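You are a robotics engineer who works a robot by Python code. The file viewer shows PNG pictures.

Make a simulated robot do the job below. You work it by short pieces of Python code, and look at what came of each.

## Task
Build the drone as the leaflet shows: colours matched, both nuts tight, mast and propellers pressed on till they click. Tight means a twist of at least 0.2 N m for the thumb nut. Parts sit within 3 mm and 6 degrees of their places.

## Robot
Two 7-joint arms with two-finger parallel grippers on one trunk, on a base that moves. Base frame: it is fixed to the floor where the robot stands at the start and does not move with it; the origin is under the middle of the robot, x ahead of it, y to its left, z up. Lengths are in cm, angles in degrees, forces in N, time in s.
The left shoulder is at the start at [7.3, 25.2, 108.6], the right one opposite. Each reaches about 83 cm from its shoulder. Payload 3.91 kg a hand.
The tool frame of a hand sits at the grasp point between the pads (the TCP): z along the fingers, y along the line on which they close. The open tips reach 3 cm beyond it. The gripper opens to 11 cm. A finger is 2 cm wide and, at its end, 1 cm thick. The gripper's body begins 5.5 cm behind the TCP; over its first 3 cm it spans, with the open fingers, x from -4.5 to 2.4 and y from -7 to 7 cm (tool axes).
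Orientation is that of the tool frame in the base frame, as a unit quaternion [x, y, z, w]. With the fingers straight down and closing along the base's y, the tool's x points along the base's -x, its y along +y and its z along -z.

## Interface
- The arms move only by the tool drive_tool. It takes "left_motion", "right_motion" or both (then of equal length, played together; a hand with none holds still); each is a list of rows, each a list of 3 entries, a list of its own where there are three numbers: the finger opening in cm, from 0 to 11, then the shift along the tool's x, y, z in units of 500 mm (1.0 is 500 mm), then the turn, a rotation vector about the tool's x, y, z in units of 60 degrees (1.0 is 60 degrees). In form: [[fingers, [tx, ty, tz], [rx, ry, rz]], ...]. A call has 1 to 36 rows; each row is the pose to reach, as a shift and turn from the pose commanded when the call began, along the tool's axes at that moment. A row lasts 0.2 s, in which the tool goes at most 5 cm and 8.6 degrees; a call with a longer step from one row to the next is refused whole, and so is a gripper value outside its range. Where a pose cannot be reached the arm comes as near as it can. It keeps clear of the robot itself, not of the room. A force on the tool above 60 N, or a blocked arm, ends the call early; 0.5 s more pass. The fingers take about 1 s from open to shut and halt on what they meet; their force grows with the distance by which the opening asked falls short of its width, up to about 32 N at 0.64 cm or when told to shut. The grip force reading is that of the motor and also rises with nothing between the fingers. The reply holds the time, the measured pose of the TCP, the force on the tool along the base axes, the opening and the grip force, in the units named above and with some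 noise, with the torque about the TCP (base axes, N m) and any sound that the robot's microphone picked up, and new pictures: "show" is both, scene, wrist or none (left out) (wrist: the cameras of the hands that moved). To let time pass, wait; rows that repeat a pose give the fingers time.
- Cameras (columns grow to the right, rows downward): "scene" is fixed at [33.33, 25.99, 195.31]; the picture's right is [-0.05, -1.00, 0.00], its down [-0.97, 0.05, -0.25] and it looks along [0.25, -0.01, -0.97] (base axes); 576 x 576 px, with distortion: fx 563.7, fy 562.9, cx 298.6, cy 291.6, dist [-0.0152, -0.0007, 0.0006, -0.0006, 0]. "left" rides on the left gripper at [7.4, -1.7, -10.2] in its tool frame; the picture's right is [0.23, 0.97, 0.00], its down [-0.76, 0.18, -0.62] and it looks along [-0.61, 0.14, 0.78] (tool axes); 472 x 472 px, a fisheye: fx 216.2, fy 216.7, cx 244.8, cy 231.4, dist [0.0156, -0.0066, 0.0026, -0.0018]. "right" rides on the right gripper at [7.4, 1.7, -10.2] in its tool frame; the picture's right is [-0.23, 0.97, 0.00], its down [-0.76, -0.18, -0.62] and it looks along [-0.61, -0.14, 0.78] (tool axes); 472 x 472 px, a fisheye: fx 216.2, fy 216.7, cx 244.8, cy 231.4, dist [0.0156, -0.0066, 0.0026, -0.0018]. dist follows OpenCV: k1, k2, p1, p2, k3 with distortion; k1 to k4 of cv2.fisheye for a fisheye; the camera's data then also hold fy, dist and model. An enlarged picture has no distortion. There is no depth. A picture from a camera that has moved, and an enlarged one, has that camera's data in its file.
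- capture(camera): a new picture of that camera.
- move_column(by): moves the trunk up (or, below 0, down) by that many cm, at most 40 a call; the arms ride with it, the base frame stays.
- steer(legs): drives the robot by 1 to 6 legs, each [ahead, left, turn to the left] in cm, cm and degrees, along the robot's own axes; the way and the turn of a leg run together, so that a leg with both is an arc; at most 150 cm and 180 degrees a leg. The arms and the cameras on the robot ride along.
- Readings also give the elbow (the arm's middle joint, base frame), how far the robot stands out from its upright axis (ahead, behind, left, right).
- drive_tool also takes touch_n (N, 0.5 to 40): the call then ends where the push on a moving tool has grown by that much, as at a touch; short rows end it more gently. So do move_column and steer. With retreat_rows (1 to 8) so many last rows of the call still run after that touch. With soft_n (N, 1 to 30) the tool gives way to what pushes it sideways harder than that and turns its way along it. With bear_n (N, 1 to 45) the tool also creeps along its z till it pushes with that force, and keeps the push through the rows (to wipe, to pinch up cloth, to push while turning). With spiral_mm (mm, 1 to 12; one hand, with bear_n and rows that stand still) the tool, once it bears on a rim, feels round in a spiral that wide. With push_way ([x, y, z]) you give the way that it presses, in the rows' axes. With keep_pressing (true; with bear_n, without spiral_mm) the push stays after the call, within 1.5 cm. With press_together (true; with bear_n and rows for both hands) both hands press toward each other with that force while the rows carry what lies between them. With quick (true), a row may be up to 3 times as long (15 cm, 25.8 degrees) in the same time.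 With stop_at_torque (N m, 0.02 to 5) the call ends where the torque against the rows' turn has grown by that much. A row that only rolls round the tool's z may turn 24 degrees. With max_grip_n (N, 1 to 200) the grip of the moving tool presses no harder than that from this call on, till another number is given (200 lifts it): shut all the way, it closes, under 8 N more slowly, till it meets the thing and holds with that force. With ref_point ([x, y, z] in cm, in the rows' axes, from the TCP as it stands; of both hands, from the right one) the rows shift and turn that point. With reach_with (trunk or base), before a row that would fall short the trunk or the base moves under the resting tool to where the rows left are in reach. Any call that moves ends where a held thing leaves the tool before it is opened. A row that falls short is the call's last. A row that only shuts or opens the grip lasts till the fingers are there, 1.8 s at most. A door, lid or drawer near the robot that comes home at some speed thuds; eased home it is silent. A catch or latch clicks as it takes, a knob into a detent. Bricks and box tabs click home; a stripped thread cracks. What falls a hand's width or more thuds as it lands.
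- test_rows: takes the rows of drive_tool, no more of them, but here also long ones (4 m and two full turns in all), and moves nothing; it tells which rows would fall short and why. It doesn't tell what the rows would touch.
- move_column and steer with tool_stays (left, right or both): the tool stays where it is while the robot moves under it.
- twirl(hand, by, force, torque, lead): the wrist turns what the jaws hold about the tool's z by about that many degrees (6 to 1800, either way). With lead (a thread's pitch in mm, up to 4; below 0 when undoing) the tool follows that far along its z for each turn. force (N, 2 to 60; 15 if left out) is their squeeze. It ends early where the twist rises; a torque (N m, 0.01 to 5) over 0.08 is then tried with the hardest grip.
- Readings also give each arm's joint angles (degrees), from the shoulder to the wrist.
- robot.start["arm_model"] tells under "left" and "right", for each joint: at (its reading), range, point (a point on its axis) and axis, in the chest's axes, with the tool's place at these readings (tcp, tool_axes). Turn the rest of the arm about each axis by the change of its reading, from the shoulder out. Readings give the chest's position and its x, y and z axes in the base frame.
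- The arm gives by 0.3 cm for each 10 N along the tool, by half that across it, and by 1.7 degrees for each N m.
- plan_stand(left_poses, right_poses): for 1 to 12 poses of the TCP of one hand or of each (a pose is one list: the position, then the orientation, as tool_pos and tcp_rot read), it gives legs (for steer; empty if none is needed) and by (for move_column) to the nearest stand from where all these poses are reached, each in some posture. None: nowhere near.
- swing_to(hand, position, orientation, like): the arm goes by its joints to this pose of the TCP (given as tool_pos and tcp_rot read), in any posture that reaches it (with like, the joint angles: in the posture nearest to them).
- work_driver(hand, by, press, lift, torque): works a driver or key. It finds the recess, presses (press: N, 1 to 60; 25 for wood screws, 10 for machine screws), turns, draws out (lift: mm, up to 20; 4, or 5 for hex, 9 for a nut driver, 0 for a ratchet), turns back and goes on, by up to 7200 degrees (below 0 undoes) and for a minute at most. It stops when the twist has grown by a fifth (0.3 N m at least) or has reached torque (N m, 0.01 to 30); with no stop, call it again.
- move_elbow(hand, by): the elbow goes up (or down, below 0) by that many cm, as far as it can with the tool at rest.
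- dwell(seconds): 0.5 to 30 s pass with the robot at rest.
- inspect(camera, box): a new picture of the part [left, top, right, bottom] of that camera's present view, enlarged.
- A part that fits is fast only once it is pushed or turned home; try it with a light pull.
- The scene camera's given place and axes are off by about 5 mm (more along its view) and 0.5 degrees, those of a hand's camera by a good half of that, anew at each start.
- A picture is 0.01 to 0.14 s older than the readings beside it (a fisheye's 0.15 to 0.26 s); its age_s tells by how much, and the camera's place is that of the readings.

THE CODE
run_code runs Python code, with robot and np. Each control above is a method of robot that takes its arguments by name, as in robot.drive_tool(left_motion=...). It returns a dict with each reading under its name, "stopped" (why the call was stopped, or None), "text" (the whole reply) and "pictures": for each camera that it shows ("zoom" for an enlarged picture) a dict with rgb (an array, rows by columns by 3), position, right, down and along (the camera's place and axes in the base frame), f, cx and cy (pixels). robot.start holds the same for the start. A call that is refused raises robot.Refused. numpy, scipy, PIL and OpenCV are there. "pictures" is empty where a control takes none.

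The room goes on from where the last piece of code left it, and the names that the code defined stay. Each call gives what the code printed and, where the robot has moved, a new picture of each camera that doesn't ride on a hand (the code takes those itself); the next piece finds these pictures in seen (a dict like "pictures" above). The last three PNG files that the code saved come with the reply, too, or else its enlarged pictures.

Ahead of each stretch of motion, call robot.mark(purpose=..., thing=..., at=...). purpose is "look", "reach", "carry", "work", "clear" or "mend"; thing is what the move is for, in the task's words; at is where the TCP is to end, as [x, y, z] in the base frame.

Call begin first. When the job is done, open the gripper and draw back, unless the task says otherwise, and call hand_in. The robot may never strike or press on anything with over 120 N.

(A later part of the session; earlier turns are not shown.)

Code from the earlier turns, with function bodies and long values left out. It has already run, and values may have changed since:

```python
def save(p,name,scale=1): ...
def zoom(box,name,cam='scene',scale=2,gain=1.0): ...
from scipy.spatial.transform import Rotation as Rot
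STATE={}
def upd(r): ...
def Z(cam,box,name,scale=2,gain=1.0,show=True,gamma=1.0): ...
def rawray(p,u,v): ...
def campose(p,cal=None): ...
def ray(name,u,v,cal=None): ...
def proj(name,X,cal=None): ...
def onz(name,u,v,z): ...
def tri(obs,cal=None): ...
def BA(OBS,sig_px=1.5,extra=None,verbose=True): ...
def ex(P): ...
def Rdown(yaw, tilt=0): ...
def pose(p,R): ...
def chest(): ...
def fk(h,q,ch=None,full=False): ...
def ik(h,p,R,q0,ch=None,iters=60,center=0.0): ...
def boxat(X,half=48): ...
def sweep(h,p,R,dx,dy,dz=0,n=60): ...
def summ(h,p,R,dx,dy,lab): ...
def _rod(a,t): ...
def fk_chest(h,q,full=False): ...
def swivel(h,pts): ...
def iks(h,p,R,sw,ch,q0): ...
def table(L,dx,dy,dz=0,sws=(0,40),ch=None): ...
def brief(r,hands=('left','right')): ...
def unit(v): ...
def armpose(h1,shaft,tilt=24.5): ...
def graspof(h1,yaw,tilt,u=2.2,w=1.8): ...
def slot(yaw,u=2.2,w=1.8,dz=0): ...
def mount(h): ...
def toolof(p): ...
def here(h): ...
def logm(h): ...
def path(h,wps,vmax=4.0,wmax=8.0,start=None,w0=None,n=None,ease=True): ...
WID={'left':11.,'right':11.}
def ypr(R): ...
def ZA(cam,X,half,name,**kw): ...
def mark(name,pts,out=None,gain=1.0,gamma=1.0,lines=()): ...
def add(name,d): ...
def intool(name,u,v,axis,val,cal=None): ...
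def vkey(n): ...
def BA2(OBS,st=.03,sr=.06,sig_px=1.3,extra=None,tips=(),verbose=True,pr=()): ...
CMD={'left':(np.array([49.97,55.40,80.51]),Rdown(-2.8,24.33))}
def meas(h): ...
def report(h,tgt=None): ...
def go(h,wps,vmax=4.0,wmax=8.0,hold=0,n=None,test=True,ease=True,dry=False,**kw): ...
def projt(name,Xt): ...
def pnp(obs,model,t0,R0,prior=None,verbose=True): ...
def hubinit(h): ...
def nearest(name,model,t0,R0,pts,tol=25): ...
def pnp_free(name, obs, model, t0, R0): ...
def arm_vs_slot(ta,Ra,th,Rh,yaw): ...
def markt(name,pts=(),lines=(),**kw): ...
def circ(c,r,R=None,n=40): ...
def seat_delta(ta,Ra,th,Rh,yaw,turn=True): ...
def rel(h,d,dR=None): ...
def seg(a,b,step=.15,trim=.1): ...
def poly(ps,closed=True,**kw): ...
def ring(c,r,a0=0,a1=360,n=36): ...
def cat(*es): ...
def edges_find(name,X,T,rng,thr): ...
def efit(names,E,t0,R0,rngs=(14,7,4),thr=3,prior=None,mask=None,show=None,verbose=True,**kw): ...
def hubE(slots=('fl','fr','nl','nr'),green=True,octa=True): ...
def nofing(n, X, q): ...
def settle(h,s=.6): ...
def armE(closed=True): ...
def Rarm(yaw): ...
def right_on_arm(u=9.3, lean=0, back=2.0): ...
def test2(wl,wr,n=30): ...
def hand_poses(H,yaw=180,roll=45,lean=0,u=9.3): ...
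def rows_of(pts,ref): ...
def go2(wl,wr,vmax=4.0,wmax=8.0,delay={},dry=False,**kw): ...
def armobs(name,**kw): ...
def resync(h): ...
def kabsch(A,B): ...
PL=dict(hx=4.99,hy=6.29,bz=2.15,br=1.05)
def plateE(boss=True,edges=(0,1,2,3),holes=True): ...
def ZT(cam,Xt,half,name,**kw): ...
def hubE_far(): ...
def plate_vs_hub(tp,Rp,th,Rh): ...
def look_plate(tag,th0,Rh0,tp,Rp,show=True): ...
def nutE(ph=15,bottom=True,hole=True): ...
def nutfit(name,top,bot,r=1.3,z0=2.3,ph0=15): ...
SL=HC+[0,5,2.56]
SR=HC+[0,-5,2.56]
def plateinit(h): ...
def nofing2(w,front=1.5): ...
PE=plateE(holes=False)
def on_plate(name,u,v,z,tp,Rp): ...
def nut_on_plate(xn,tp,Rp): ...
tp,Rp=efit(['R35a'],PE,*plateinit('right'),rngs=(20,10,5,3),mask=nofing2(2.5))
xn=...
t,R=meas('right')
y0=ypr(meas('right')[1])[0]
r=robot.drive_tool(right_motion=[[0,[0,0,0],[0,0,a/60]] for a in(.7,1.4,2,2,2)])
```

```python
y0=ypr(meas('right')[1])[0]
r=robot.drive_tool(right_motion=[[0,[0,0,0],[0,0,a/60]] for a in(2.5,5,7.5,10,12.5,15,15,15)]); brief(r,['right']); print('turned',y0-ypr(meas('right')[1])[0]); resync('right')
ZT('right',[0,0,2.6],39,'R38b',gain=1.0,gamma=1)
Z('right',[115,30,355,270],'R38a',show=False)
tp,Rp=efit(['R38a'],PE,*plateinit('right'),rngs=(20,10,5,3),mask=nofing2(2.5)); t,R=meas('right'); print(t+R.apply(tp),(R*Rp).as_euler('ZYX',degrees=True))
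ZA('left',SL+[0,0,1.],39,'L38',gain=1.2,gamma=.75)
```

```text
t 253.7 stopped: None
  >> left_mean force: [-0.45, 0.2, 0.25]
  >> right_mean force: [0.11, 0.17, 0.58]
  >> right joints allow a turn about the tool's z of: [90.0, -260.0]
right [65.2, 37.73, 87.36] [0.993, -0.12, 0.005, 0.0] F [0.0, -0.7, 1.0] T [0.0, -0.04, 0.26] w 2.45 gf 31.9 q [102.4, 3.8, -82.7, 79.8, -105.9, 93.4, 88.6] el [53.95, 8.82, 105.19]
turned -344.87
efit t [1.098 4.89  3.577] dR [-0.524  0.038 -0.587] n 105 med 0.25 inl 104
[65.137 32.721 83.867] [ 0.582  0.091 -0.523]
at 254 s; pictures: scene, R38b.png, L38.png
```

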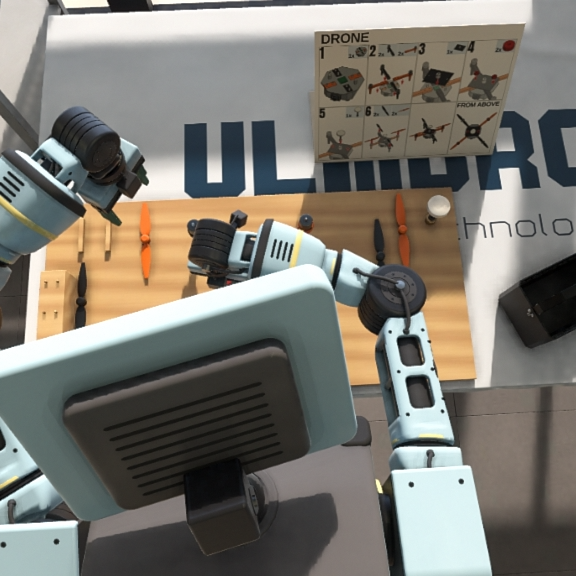

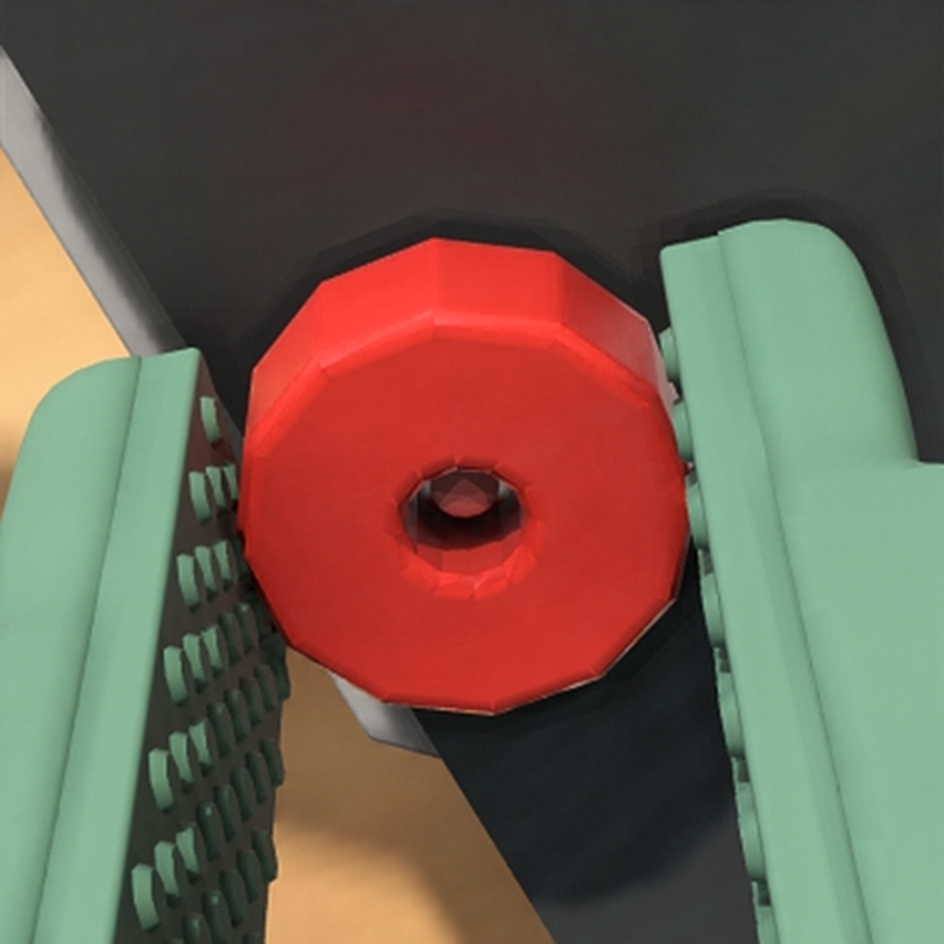

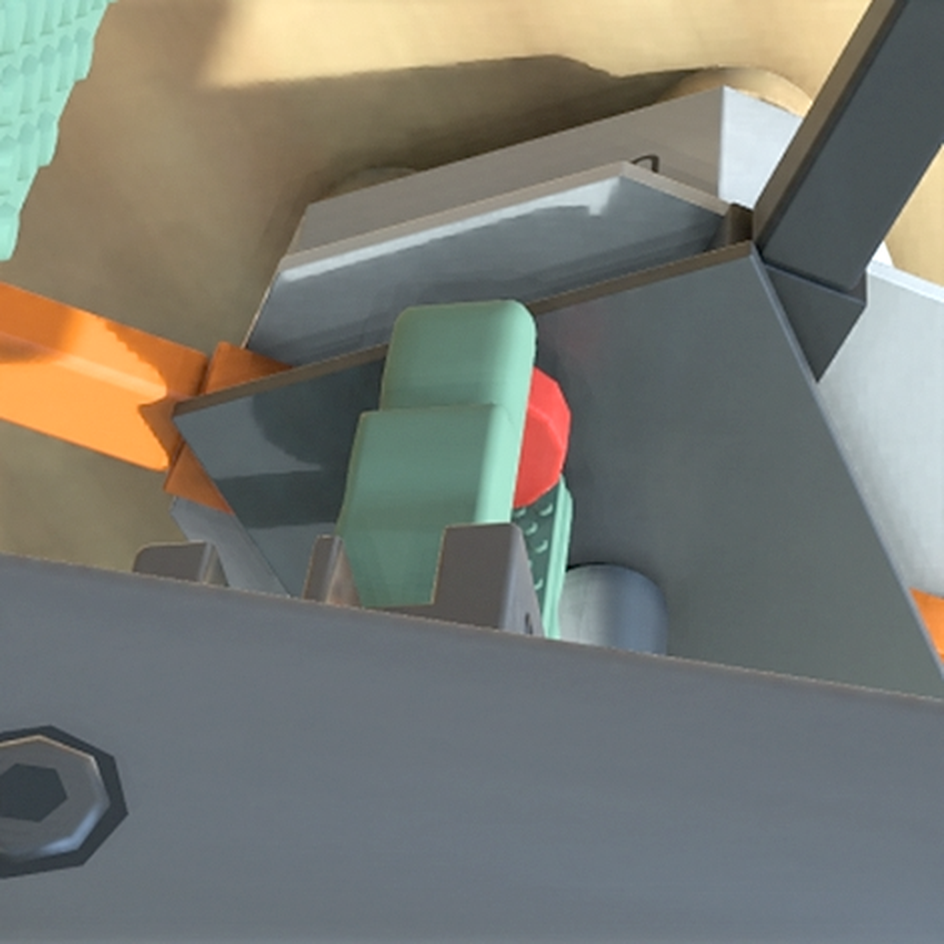

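```python
for yaw in(40,50): print(yaw,iks('right',SR+[0,0,3.4],Rdown(yaw),5,chest(),np.array([110,15,-95,80,-95,85,-150.]))[0])
robot.mark(purpose='clear',thing='thumb nut',at=(SL+[0,0,8]).tolist())
t,R=CMD['right']; r=go('right',[(t,R,3.7)],n=1,ease=False,test=False)
ZT('right',[0,0,2.6],39,'R39b',show=False); Z('right',[115,30,355,270],'R39a',show=False)
pn=np.array([59.15,3.38,79.7])
robot.mark(purpose='reach',thing='thumb nut',at=pn.tolist())
r=go('right',[(t+[0,0,4.5],R,3.8),(np.array([62,22,94]),Rdown(-120),4),(pn+[0,1,9],Rdown(-35),4.2),(pn+[0,0,3.5],Rdown(-19),4.2),(pn,Rdown(-19),4.1)],vmax=4); settle('right',.5)
ZT('right',[0,0,2.6],39,'R40',gain=1,gamma=1); ZA('left',SL+[0,0,1.],39,'L40',gain=1.2,gamma=.75)
```

```text
40 [ 115.117   20.547  -98.139   94.127  -92.449   81.356 -145.759]
50 [ 115.117   20.547  -98.139   94.125  -92.449   81.355 -155.76 ]
1 rows
t 254.3 stopped: None
  >> left_mean force: [0.06, -0.06, -0.09]
  >> right_mean force: [-0.07, 0.01, -0.37]
  >> right joints allow a turn about the tool's z of: [90.0, -260.0]
right [65.2, 37.73, 87.36] [0.992, -0.124, 0.004, -0.001] F [-0.1, -0.3, 0.1] T [-0.02, -0.04, -0.01] w 3.66 gf 0.0 q [102.4, 3.9, -82.6, 79.8, -106.0, 93.4, 89.1] el [53.95, 8.82, 105.19]
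right at [65.148 37.728 87.414] yaw/tilt/roll [165.73  -0.41  -0.18] err [-0.059 -0.007 -0.028] [ 0.116  0.083 -0.437]
26 rows
t 260.2 stopped: None
  >> right joints allow a turn about the tool's z of: [280.0, -70.0]
right [58.54, 3.54, 79.43] [0.17, 0.985, 0.003, -0.002] F [0.7, -0.4, -0.8] T [-0.02, -0.01, 0.0] w 4.05 gf 0.1 q [93.9, 60.6, -88.7, 113.9, -108.0, 77.3, -105.0] el [39.19, -19.34, 106.16]
right at [58.589  3.535 79.579] yaw/tilt/roll [-19.6   -0.24   0.3 ] err [-0.561  0.155 -0.121] [ 0.361  0.123 -0.605]
right at [58.579  3.539 79.626] yaw/tilt/roll [-19.63  -0.26   0.31] err [-0.571  0.159 -0.074] [ 0.373  0.142 -0.629]
at 261 s; pictures: scene, R40.png, L40.png
```

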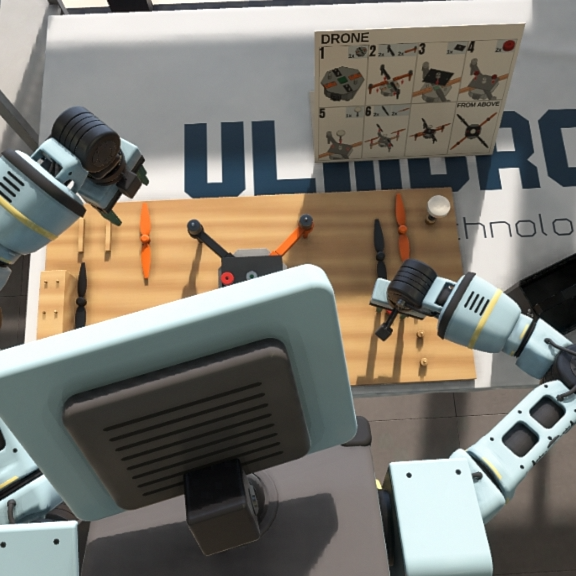

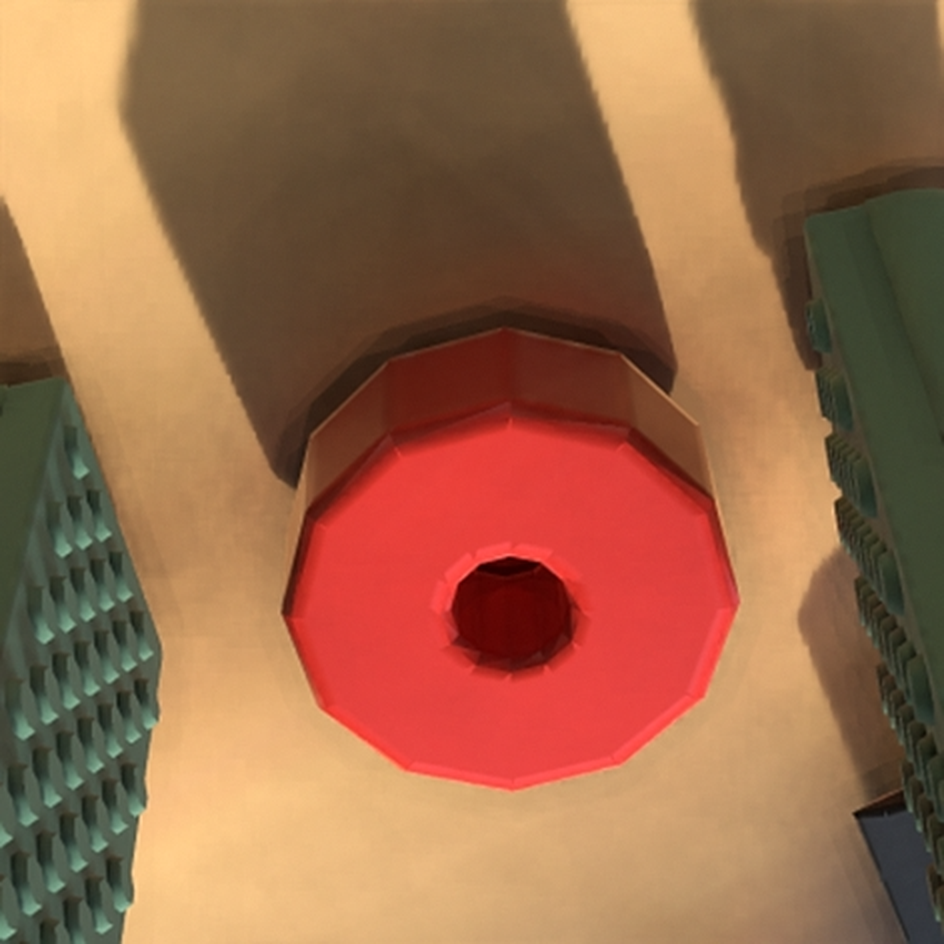

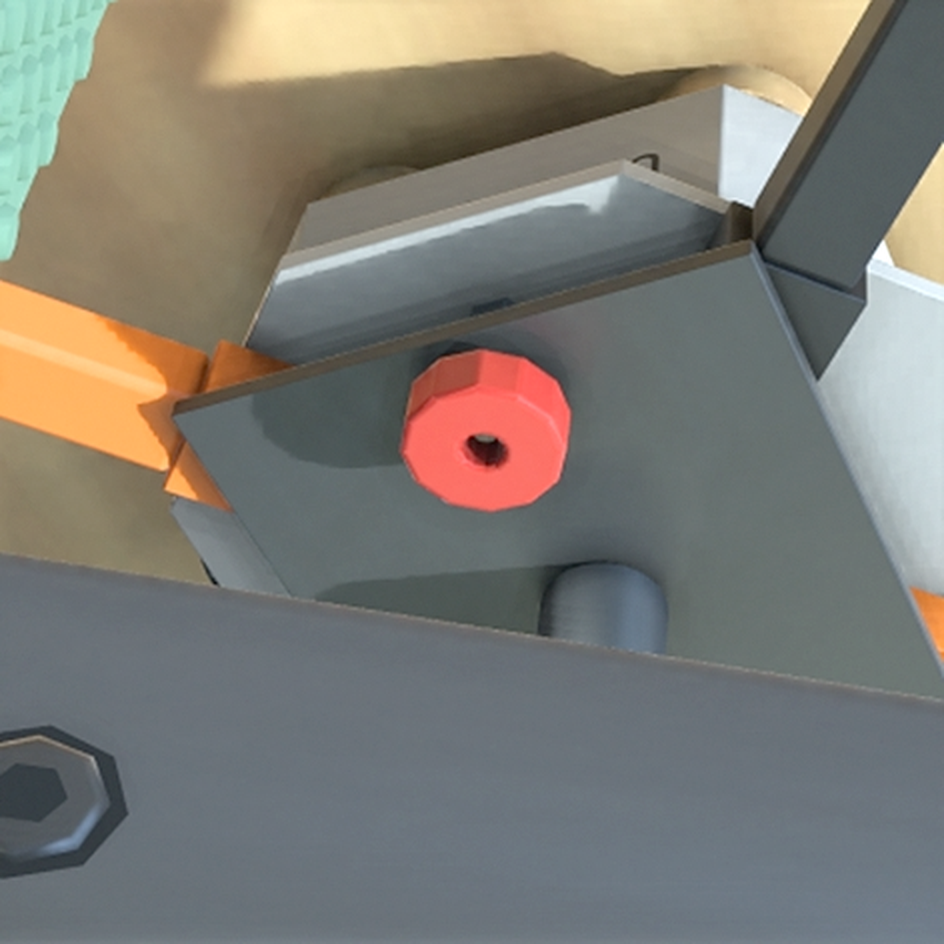

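```python
xn=nutfit('R40',{0:(511,403),1:(631,428),2:(712,498),3:(740,603),4:(705,697),5:(623,764),6:(515,790),7:(406,770),8:(319,709),9:(283,616),10:(307,513),11:(388,435)},{0:(508,328),1:(620,351),2:(698,426),11:(386,362),10:(311,436)},1.295)
resync('right')
t,R=rel('right',[xn[0],xn[1],xn[2]-2.1]); R=Rdown(ypr(R)[0]-(xn[3]-15))
r=go('right',[(t,R,3.7)],n=2,ease=False); 
ZT('right',[0,0,2.6],39,'R41',gain=1,gamma=1)
```

```text
r 1.295 rim centre [-0.565  0.137  2.132] phase 11.0 wall 0.869 rms 1.72
2 rows
t 261.5 stopped: None
  >> right joints allow a turn about the tool's z of: [290.0, -60.0]
right [59.2, 3.56, 79.58] [0.134, 0.991, 0.0, -0.002] F [0.5, -0.7, 0.5] T [0.05, 0.02, -0.01] w 3.67 gf 0.0 q [94.5, 59.7, -88.8, 112.3, -107.6, 77.8, -109.8] el [39.89, -19.3, 106.25]
right at [59.217  3.519 79.58 ] yaw/tilt/roll [-15.45  -0.24  -0.05] err [ 0.06   0.04  -0.012] [0.013 0.246 0.211]
at 262 s; pictures: scene, R41.png
```

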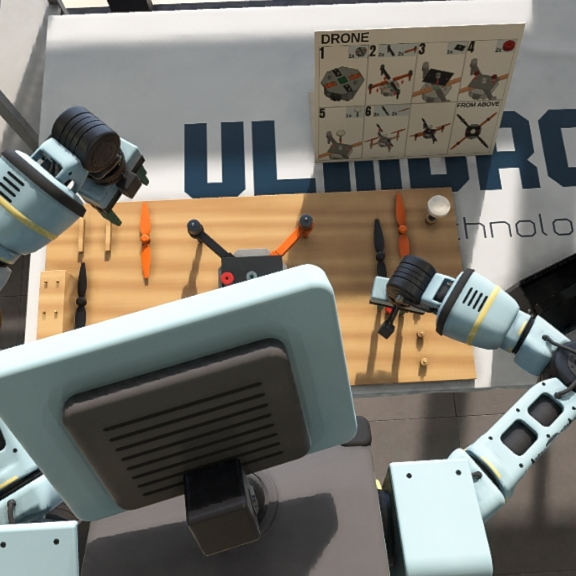

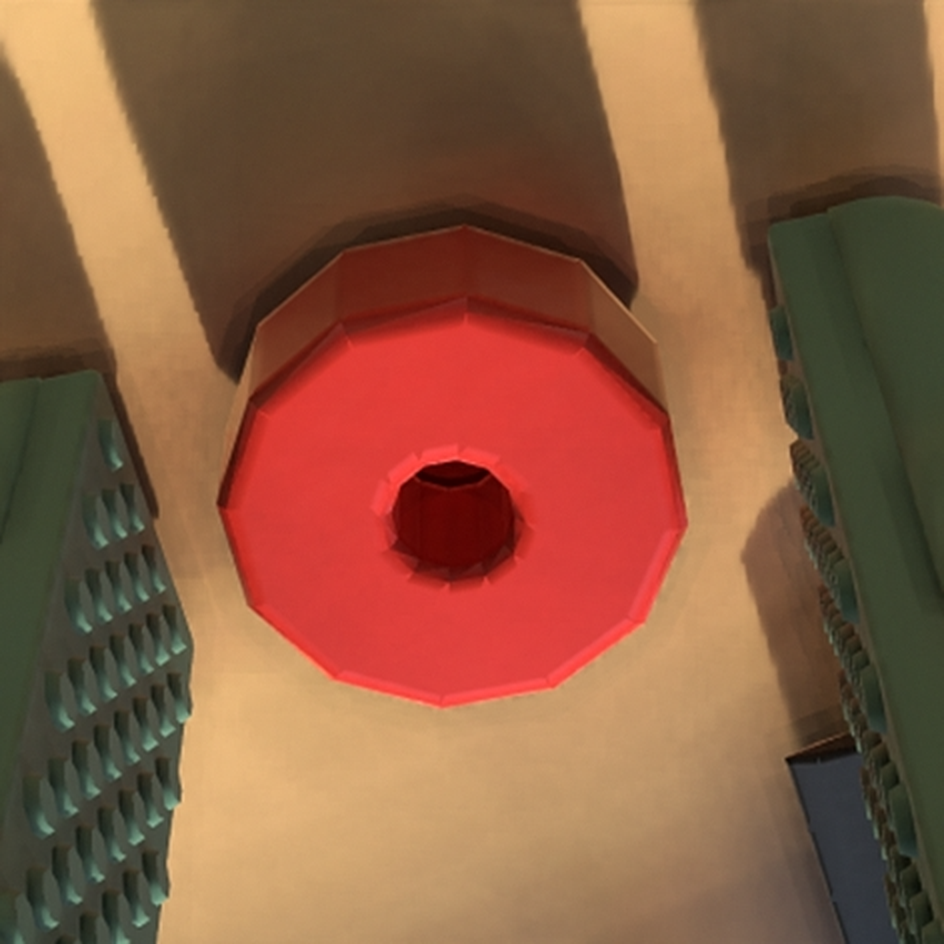

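```python
t,R=rel('right',[.07,-.04,0])
r=robot.drive_tool(right_motion=rows_of([(t,R,3.3),(t,R,0)],CMD['right'])); brief(r,['right']); CMD['right']=(t,R); WID['right']=0
assert 2.2<STATE['right_width']<2.8
ph=SR+[0,0,3.4+4]
robot.mark(purpose='carry',thing='thumb nut',at=(SR+[0,0,3.4]).tolist())
r=go('right',[(t+[0,0,5],Rdown(-10),0),(np.array([61,12,92]),Rdown(18),0),(ph+[-.5,-2.5,1],Rdown(45),0),(ph,Rdown(52),0)],vmax=4); settle('right',.6)
Z('right',[115,30,355,270],'R42a',show=False); ZT('right',[0,0,5.0],42,'R42b',gain=1.2,gamma=.8)
tp,Rp=efit(['R42a'],PE,*plateinit('right'),rngs=(20,10,5,3),mask=nofing2(2.5),show=['R42a'])
```

```text
t 262.3 stopped: None
  >> right joints allow a turn about the tool's z of: [290.0, -60.0]
right [59.16, 3.39, 79.52] [0.134, 0.991, 0.0, 0.002] F [-0.4, 0.5, -0.1] T [0.01, -0.01, -0.01] w 2.43 gf 31.7 q [94.3, 60.0, -88.8, 112.8, -108.0, 77.5, -109.6] el [39.71, -19.18, 105.92]
11 rows
t 265.0 stopped: None
  >> right joints allow a turn about the tool's z of: [330.0, -10.0]
right [65.21, 27.23, 92.12] [-0.439, 0.899, 0.001, 0.0] F [0.0, 0.8, 0.0] T [-0.02, -0.03, -0.01] w 2.43 gf 32.3 q [109.9, 21.4, -84.7, 95.1, -96.3, 93.2, -158.5] el [53.49, -1.16, 109.72]
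right at [65.179 27.324 92.177] yaw/tilt/roll [52.05  0.09  0.08] err [ 0.059 -0.306  0.077] [0.122 0.011 0.047]
right at [65.188 27.311 92.183] yaw/tilt/roll [52.01  0.09  0.08] err [ 0.068 -0.319  0.083] [0.123 0.006 0.012]
efit t [-4.318  3.437  8.921] dR [-2.463 -4.36  -0.004] n 98 med 0.26 inl 83
at 266 s; pictures: scene, R42b.png, R42a.png
```

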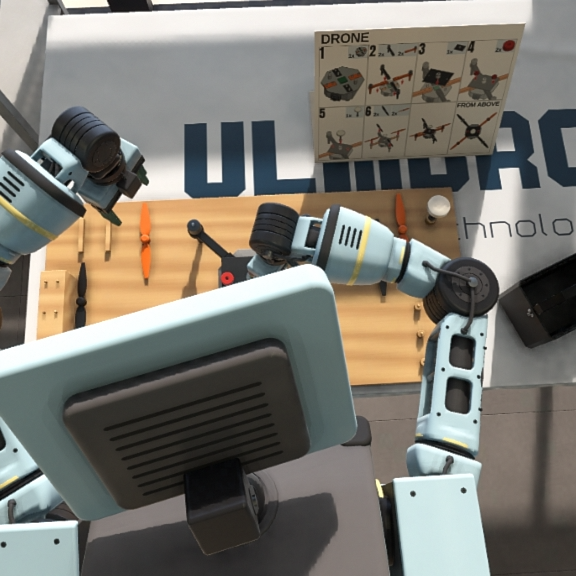

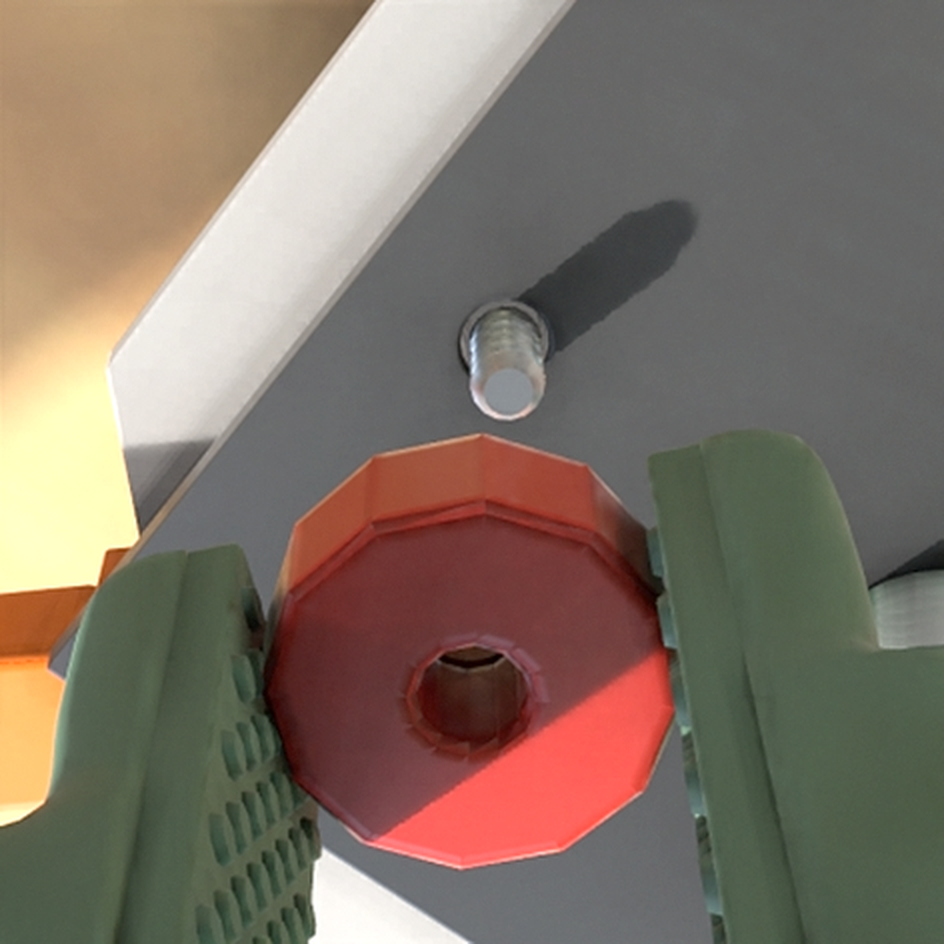

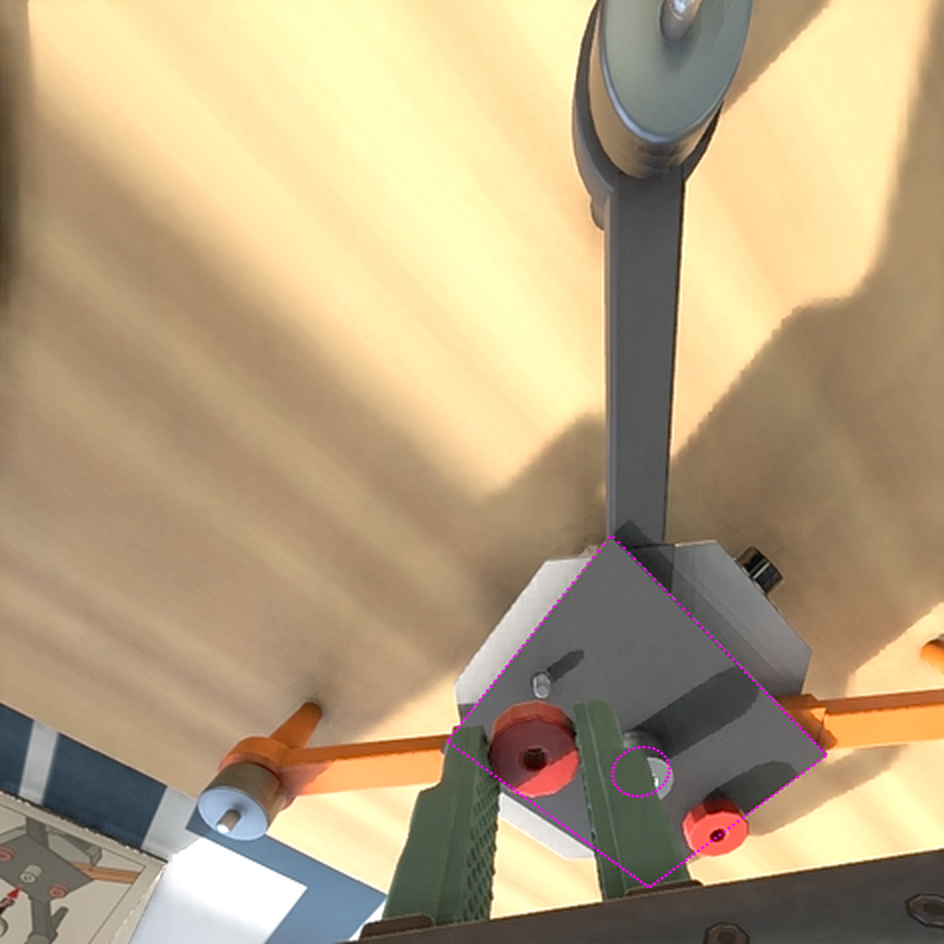

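```python
def plateE_side():
    hx,hy=PL['hx'],PL['hy']
    # outline as seen from beyond the near right corner: the -y edge shows its lower rim
    return cat(seg((hx,-hy,-.3),(-hx,-hy,-.3),step=.15),seg((-hx,-hy,0),(-hx,hy,0),step=.15),seg((-hx,hy,0),(0,hy,0),step=.15))
def look_studR(tag,init=None,show=True):
    Z('right',[200,140,370,290],tag,show=False); t0,R0=plateinit('right'); R0=R0*Rot.from_euler('z',.3,degrees=True)
    return efit([tag],plateE_side(),t0 if init is None else init,R0,rngs=(16,8,4,3),mask=nofing2(2.5),prior=[9,9,9,.01,.01,.3],show=[tag] if show else None)
tp,Rp=look_studR('R43'); t,R=meas('right'); print(t+R.apply(tp))
STUDR=on_plate('R42b',508,391,.95,tp,Rp); print(STUDR,on_plate('R42b',506,345,0,tp,Rp),'in tool',tp+Rp.apply(STUDR),intool('R42b',508,391,2,7.38))
xn=nutfit('R42b',{0:(484,500),1:(591,528),4:(640,793),5:(560,851),6:(464,869),7:(368,845),11:(372,520)},{0:(482,434),1:(585,464),11:(375,457),10:(297,523)},1.295)
```

```text
efit t [-4.164  3.343  8.209] dR [ 0.001 -0.     0.326] n 151 med 0.25 inl 144
[65.115 32.669 83.985]
[ 0.01  -4.978  0.95 ] [ 0.014 -4.964  0.   ] in tool [-0.247  0.274  7.248] [-0.304  0.266  7.38 ]
r 1.295 rim centre [ 0.067 -0.013  2.16 ] phase 15.4 wall 0.908 rms 2.37
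at 266 s; pictures: R43.png
```

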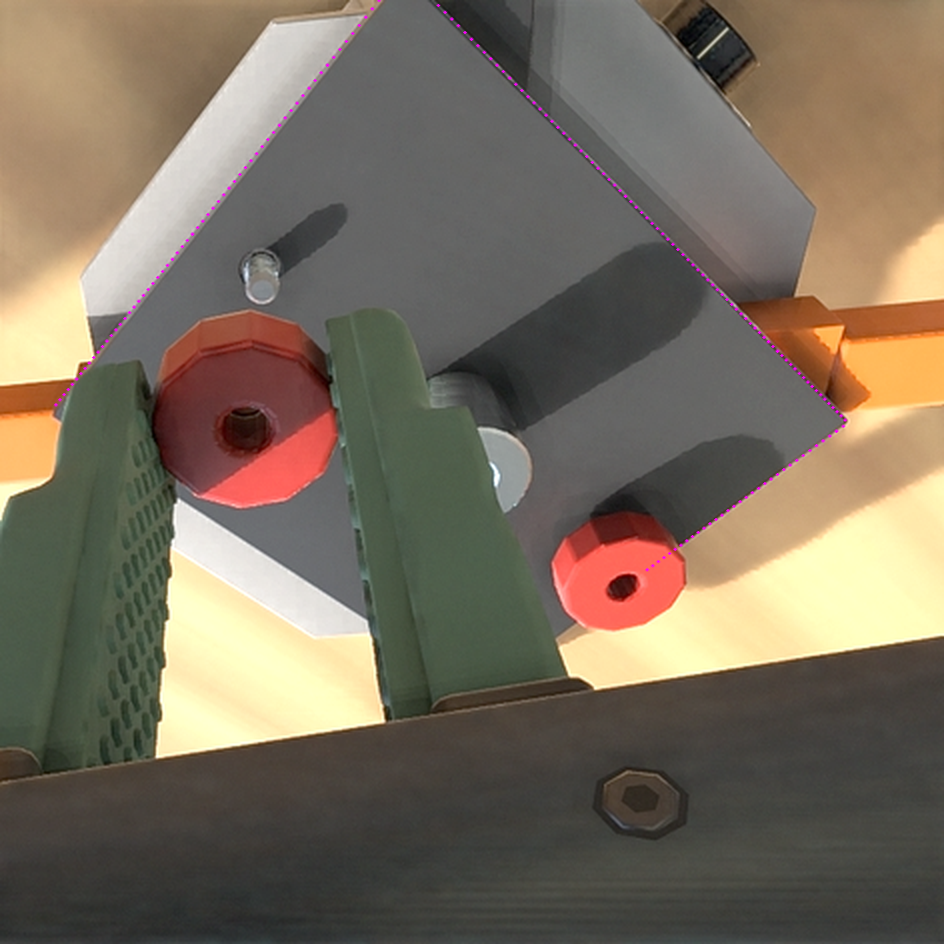

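```python
NB=np.array([.05,0,3.48]); d=np.array([-.32,.27,3.5])
r=go('right',[(*rel('right',d),0)],vmax=1.6); settle('right',.5)
tp,Rp=look_studR('R44',tp-d); e=tp+Rp.apply(STUDR)-NB; print('stud minus nut bottom',e)
```

```text
4 rows
t 266.7 stopped: None
  >> right joints allow a turn about the tool's z of: [340.0, -10.0]
right [64.99, 27.95, 88.48] [-0.439, 0.899, 0.001, 0.0] F [-0.2, 0.9, -0.1] T [0.01, -0.02, 0.0] w 2.43 gf 31.9 q [106.9, 20.3, -86.8, 93.7, -99.5, 90.3, -158.4] el [53.86, -0.68, 107.68]
right at [65.083 28.011 88.504] yaw/tilt/roll [52.04  0.04  0.12] err [-0.021 -0.037 -0.096] [0.106 0.075 0.043]
right at [65.067 28.013 88.509] yaw/tilt/roll [52.05  0.04  0.13] err [-0.037 -0.036 -0.091] [0.109 0.077 0.054]
efit t [-3.751  2.892  4.685] dR [-0.     0.     0.036] n 132 med 0.12 inl 124
stud minus nut bottom [ 0.104 -0.194  0.246]
at 267 s; pictures: scene, R44.png
```

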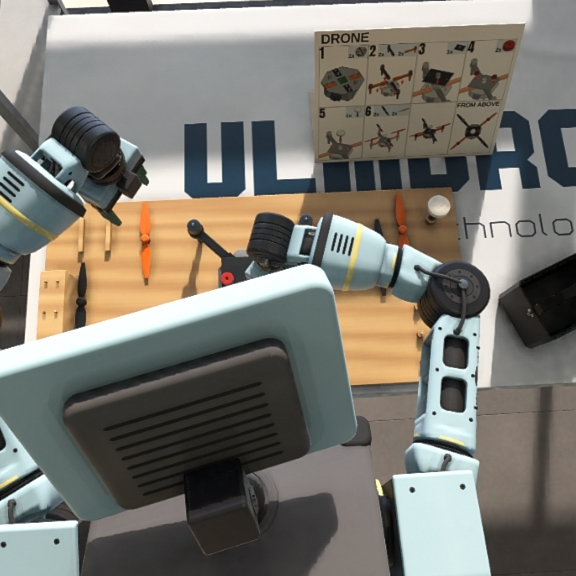

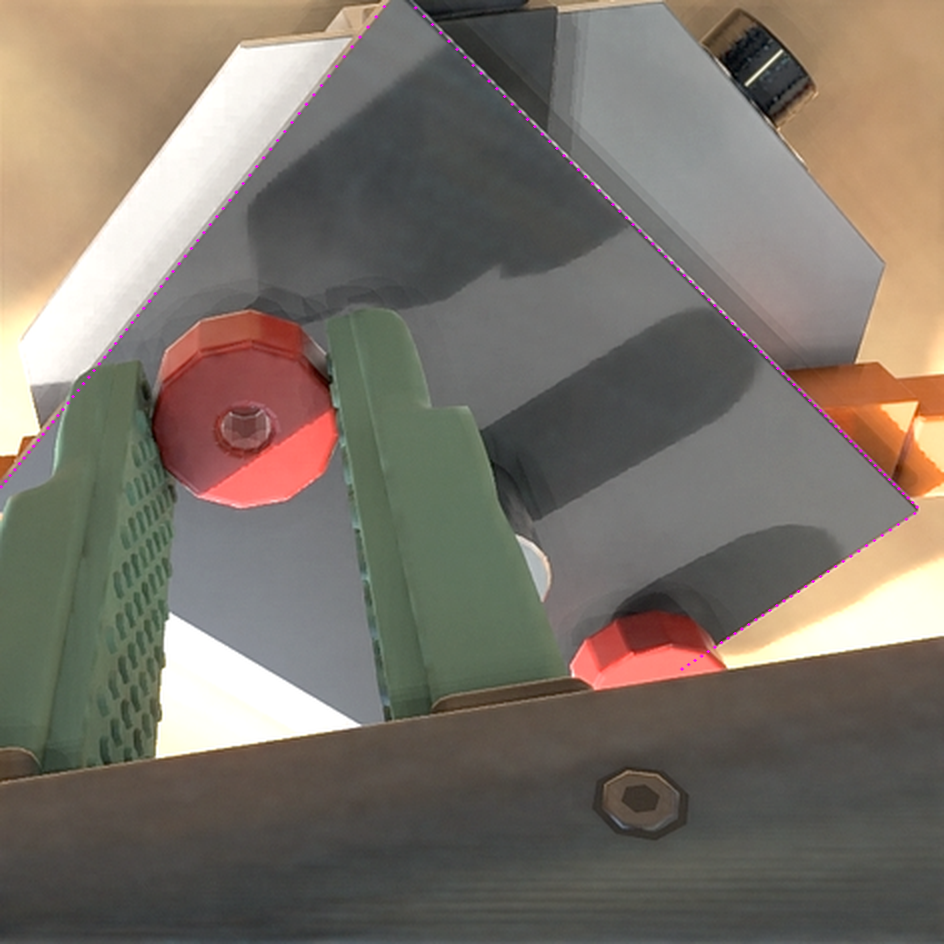

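```python
d=np.array([.085,-.16,.1])
r=go('right',[(*rel('right',d),0)],n=2,ease=False); settle('right',.5)
tp,Rp=look_studR('R45',tp-d,show=False); e=tp+Rp.apply(STUDR)-NB; print('stud minus nut bottom',e)
if np.hypot(*e[:2])<.11:
    robot.mark(purpose='work',thing='thumb nut',at=(SR+[0,0,2.6]).tolist())
    m0=meas('right')[0]; sh=[e[0]*.5/50,e[1]*.5/50,0]
    r=robot.drive_tool(right_motion=[[0,sh,[0,0,0]]]*6,bear_n=4); brief(r,['right'])
    dm=meas('right')[0]-m0; print('went',dm)
    tp,Rp=look_studR('R46',tp+[0,0,dm[2]]); e=tp+Rp.apply(STUDR)-NB; print('stud minus nut bottom',e)
    ZT('right',[0,0,2.6],39,'R46b',gain=1.3,gamma=.7)
```

```text
2 rows
t 268.0 stopped: None
  >> right joints allow a turn about the tool's z of: [340.0, -10.0]
right [65.25, 27.81, 88.43] [-0.439, 0.899, 0.001, 0.0] F [0.6, -0.2, -0.3] T [-0.02, 0.0, 0.02] w 2.43 gf 32.2 q [106.8, 20.5, -86.8, 93.7, -99.5, 90.2, -158.7] el [53.65, -1.01, 107.93]
right at [65.266 27.832 88.417] yaw/tilt/roll [52.03  0.01  0.05] err [ 0.088 -0.051 -0.083] [0.038 0.039 0.027]
right at [65.265 27.827 88.417] yaw/tilt/roll [52.03 -0.    0.06] err [ 0.087 -0.056 -0.083] [0.035 0.045 0.028]
efit t [-3.86   3.09   4.618] dR [ 0.001 -0.     0.471] n 139 med 0.5 inl 131
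stud minus nut bottom [0.018 0.032 0.185]
t 269.9 stopped: None
  >> left_mean force: [-0.12, 0.22, -0.04]
  >> right_mean force: [-0.17, -0.38, 0.91]
  >> right joints allow a turn about the tool's z of: [340.0, -10.0]
right [65.16, 27.88, 87.83] [-0.439, 0.899, 0.0, 0.001] F [-0.7, -1.5, 5.1] T [-0.07, 0.03, 0.0] w 2.43 gf 32.5 q [106.3, 20.5, -87.2, 93.4, -100.1, 89.6, -158.9] el [53.71, -0.98, 107.64]
went [-0.015 -0.017 -0.576]
efit t [-3.877  3.139  3.96 ] dR [-0.     0.    -0.148] n 124 med 0.31 inl 116
stud minus nut bottom [-0.034  0.036 -0.473]
at 270 s; pictures: scene, R46.png, R46b.png
```

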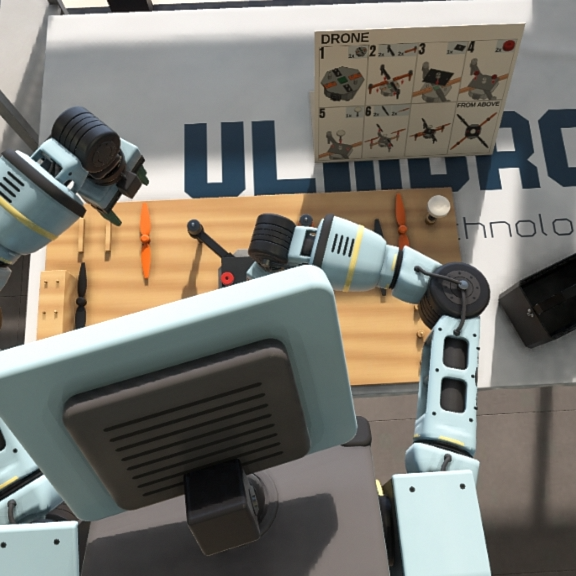

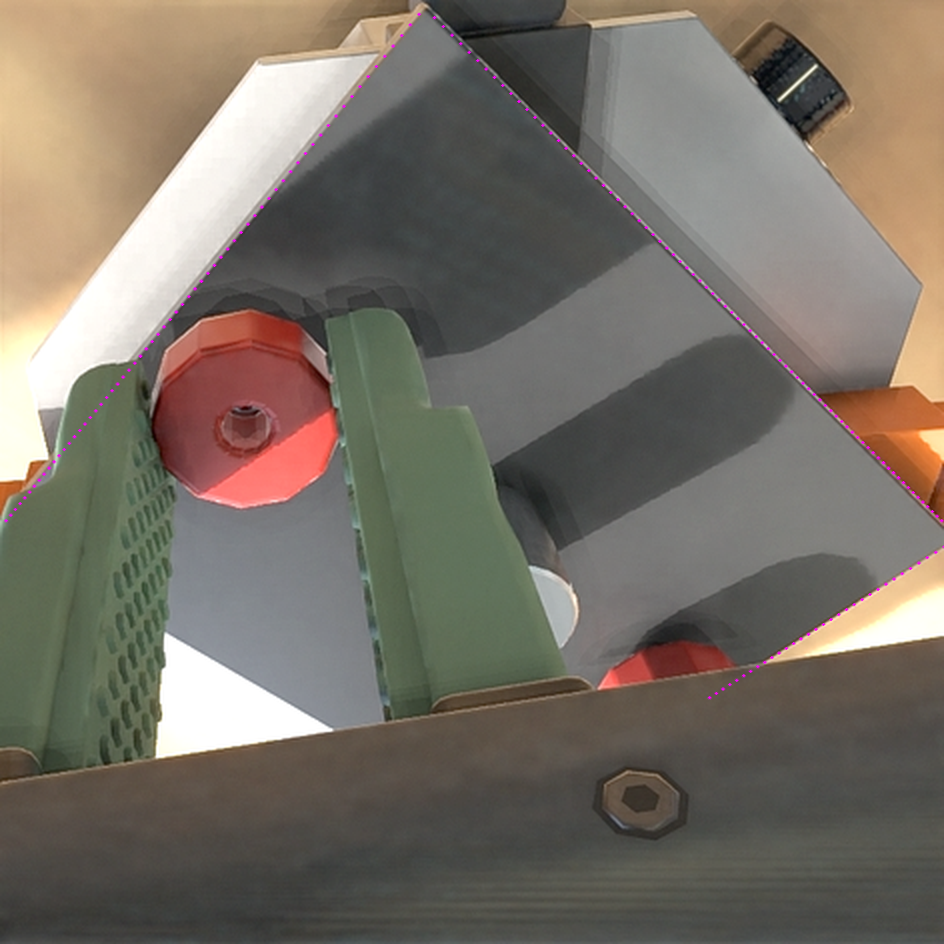

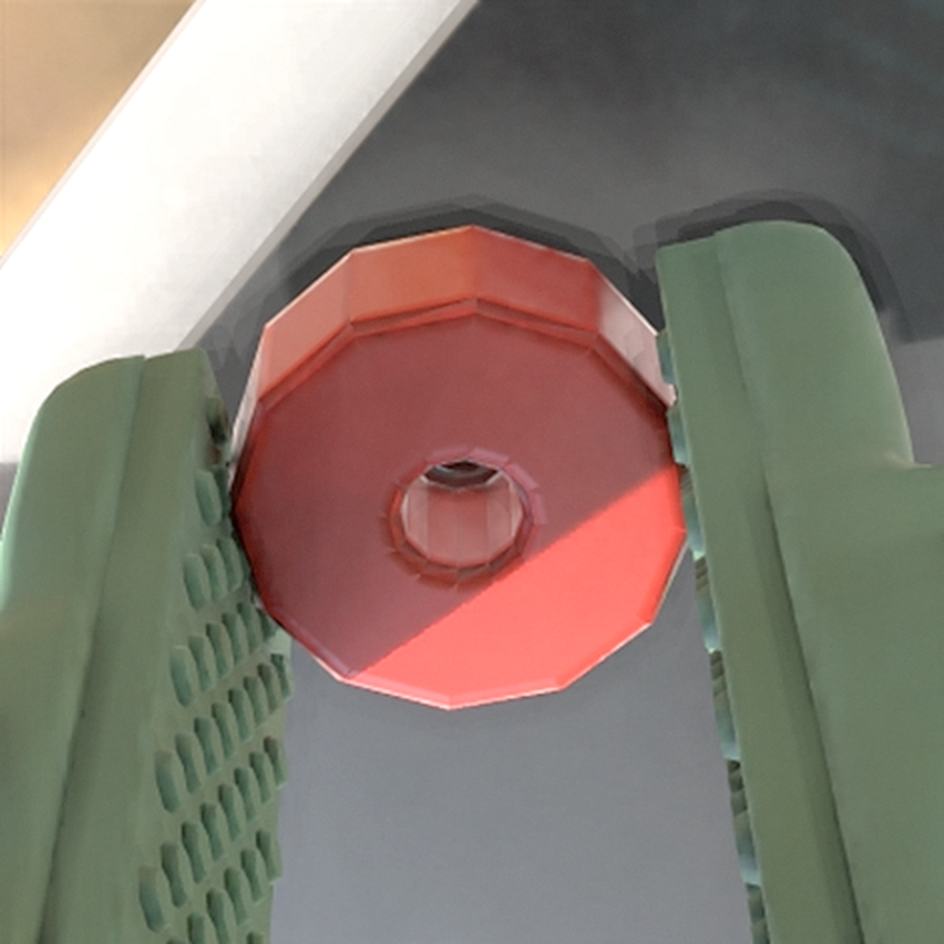

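```python
ang=np.cumsum([9,17]+[23]*11+[14,7]); print(ang[-1],len(ang))
def st(r,h='right'):
    upd(r); t,R=meas(h); print('t',r['t'],r['stopped'],'| pos',t,'yaw',ypr(R),'F',r[h+'_ft_force'],'T',r[h+'_ft_torque'],'w',r[h+'_width'],'q7',r[h+'_joint angles'][6],[l for l in r['text'].split('\n') if 'sound' in l or 'hear' in l or 'click' in l or 'crack' in l])
r=robot.drive_tool(right_motion=[[0,[0,0,0],[0,0,a/60]] for a in ang],bear_n=3.5,stop_at_torque=.2); st(r)
def back():
    rows=[[3.5,[0,0,0],[0,0,0]]]+[[3.5,[0,0,0],[0,0,-a/60]] for a in ang]
    r=robot.drive_tool(right_motion=rows); st(r); return r
def fwd(tq=.16,lead=.1):
    r=robot.drive_tool(right_motion=[[0,[0,0,0],[0,0,0]]]); upd(r)
    r=robot.drive_tool(right_motion=[[0,[0,0,a/360*lead/50],[0,0,a/60]] for a in ang],stop_at_torque=tq); st(r); return r
if r['stopped'] is None:
    back(); ZT('right',[0,0,2.6],39,'R47b',gain=1.3,gamma=.7)
```

```text
300 15
t 274.1 None | pos [65.053 27.882 87.646] yaw [112.2   -0.31   0.41] F [-2.2, -1.2, 1.8] T [-0.07, 0.07, 0.03] w 2.43 q7 133.9 []
t 278.0 None | pos [65.08  27.948 87.637] yaw [52.27  0.13 -0.08] F [-0.7, 0.9, 0.3] T [-0.02, 0.02, 0.04] w 3.52 q7 -158.5 []
at 278 s; pictures: scene, R47b.png
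```

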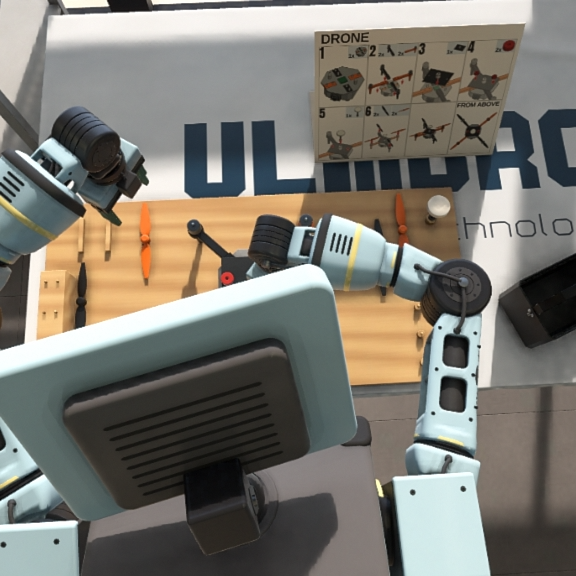

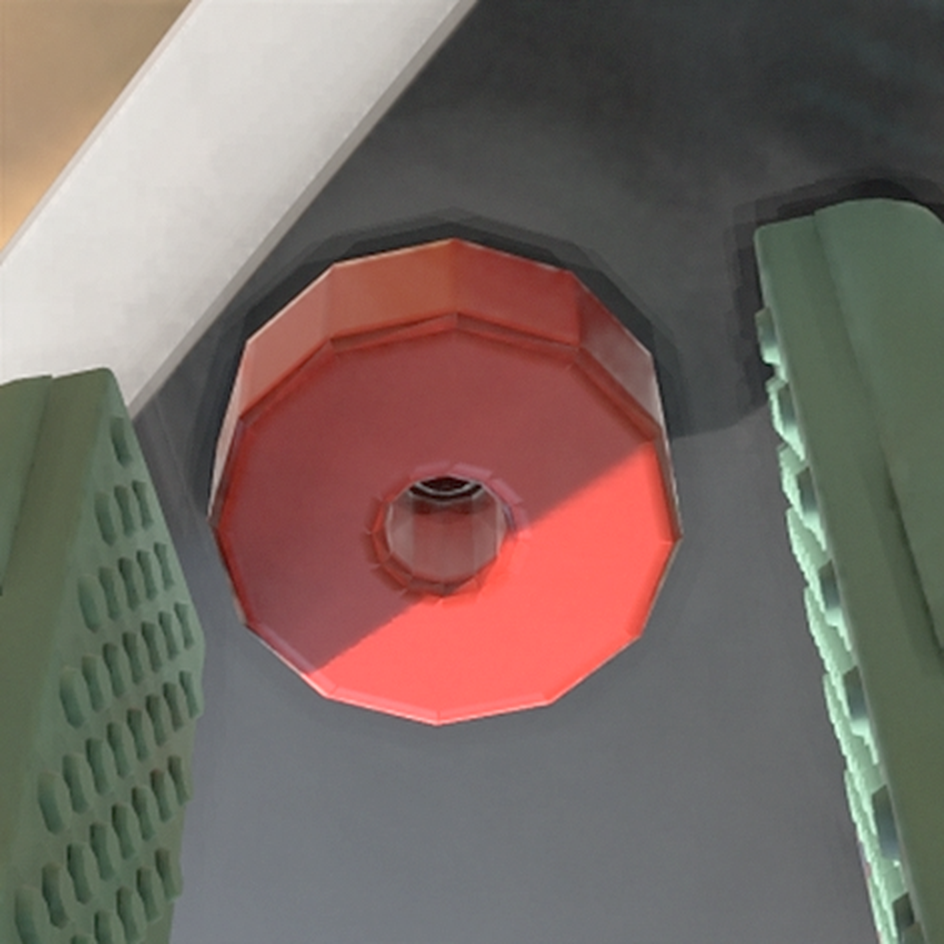

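```python
r=robot.drive_tool(right_motion=[[0,[-.02/50,-.09/50,0],[0,0,0]]]); st(r)
r=robot.drive_tool(right_motion=[[0,[0,0,a/360*.1/50],[0,0,a/60]] for a in ang],stop_at_torque=.16); st(r)
for i in range(3):
    if r['stopped'] is not None: break
    back(); r=fwd()
ZT('right',[0,0,2.6],39,'R48b',gain=1.1,gamma=.8)
```

```text
t 278.5 None | pos [65.198 27.759 87.487] yaw [52.3   0.02 -0.16] F [-0.5, -1.0, 1.0] T [-0.01, 0.01, 0.03] w 2.4 q7 -158.7 []
t 281.9 None | pos [65.249 27.9   87.515] yaw [112.15   0.06   0.28] F [-4.5, 1.0, -0.1] T [0.01, 0.03, -0.04] w 2.4 q7 137.4 []
t 286.1 None | pos [65.232 27.801 87.428] yaw [52.38 -0.1   0.05] F [0.2, -0.3, 0.1] T [-0.02, -0.04, 0.0] w 3.54 q7 -158.9 []
t 290.0 None | pos [65.108 27.82  87.461] yaw [112.13  -0.07   0.22] F [-0.6, 1.0, 0.2] T [-0.02, 0.0, -0.01] w 2.45 q7 137.7 []
t 293.9 None | pos [65.252 27.845 87.396] yaw [52.43  0.02 -0.26] F [0.6, 0.3, -0.2] T [0.03, -0.03, 0.01] w 3.55 q7 -158.8 []
t 298.0 None | pos [65.137 27.891 87.332] yaw [111.85   0.06   0.2 ] F [-2.8, 1.7, 0.7] T [0.02, 0.06, 0.03] w 2.43 q7 137.7 []
t 301.9 None | pos [65.261 27.783 87.408] yaw [52.43 -0.05  0.01] F [0.2, 0.8, 0.2] T [0.0, 0.0, -0.01] w 3.52 q7 -159.1 []
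t 305.6 stopped in row 13 (right hand): the torque grew by the amount asked; the commanded pose is now the measured one | pos [65.048 27.811 87.274] yaw [155.87   0.3    0.37] F [-0.5, -0.6, 0.6] T [0.05, 0.01, -0.1] w 2.46 q7 95.1 []
at 306 s; pictures: scene, R48b.png
```

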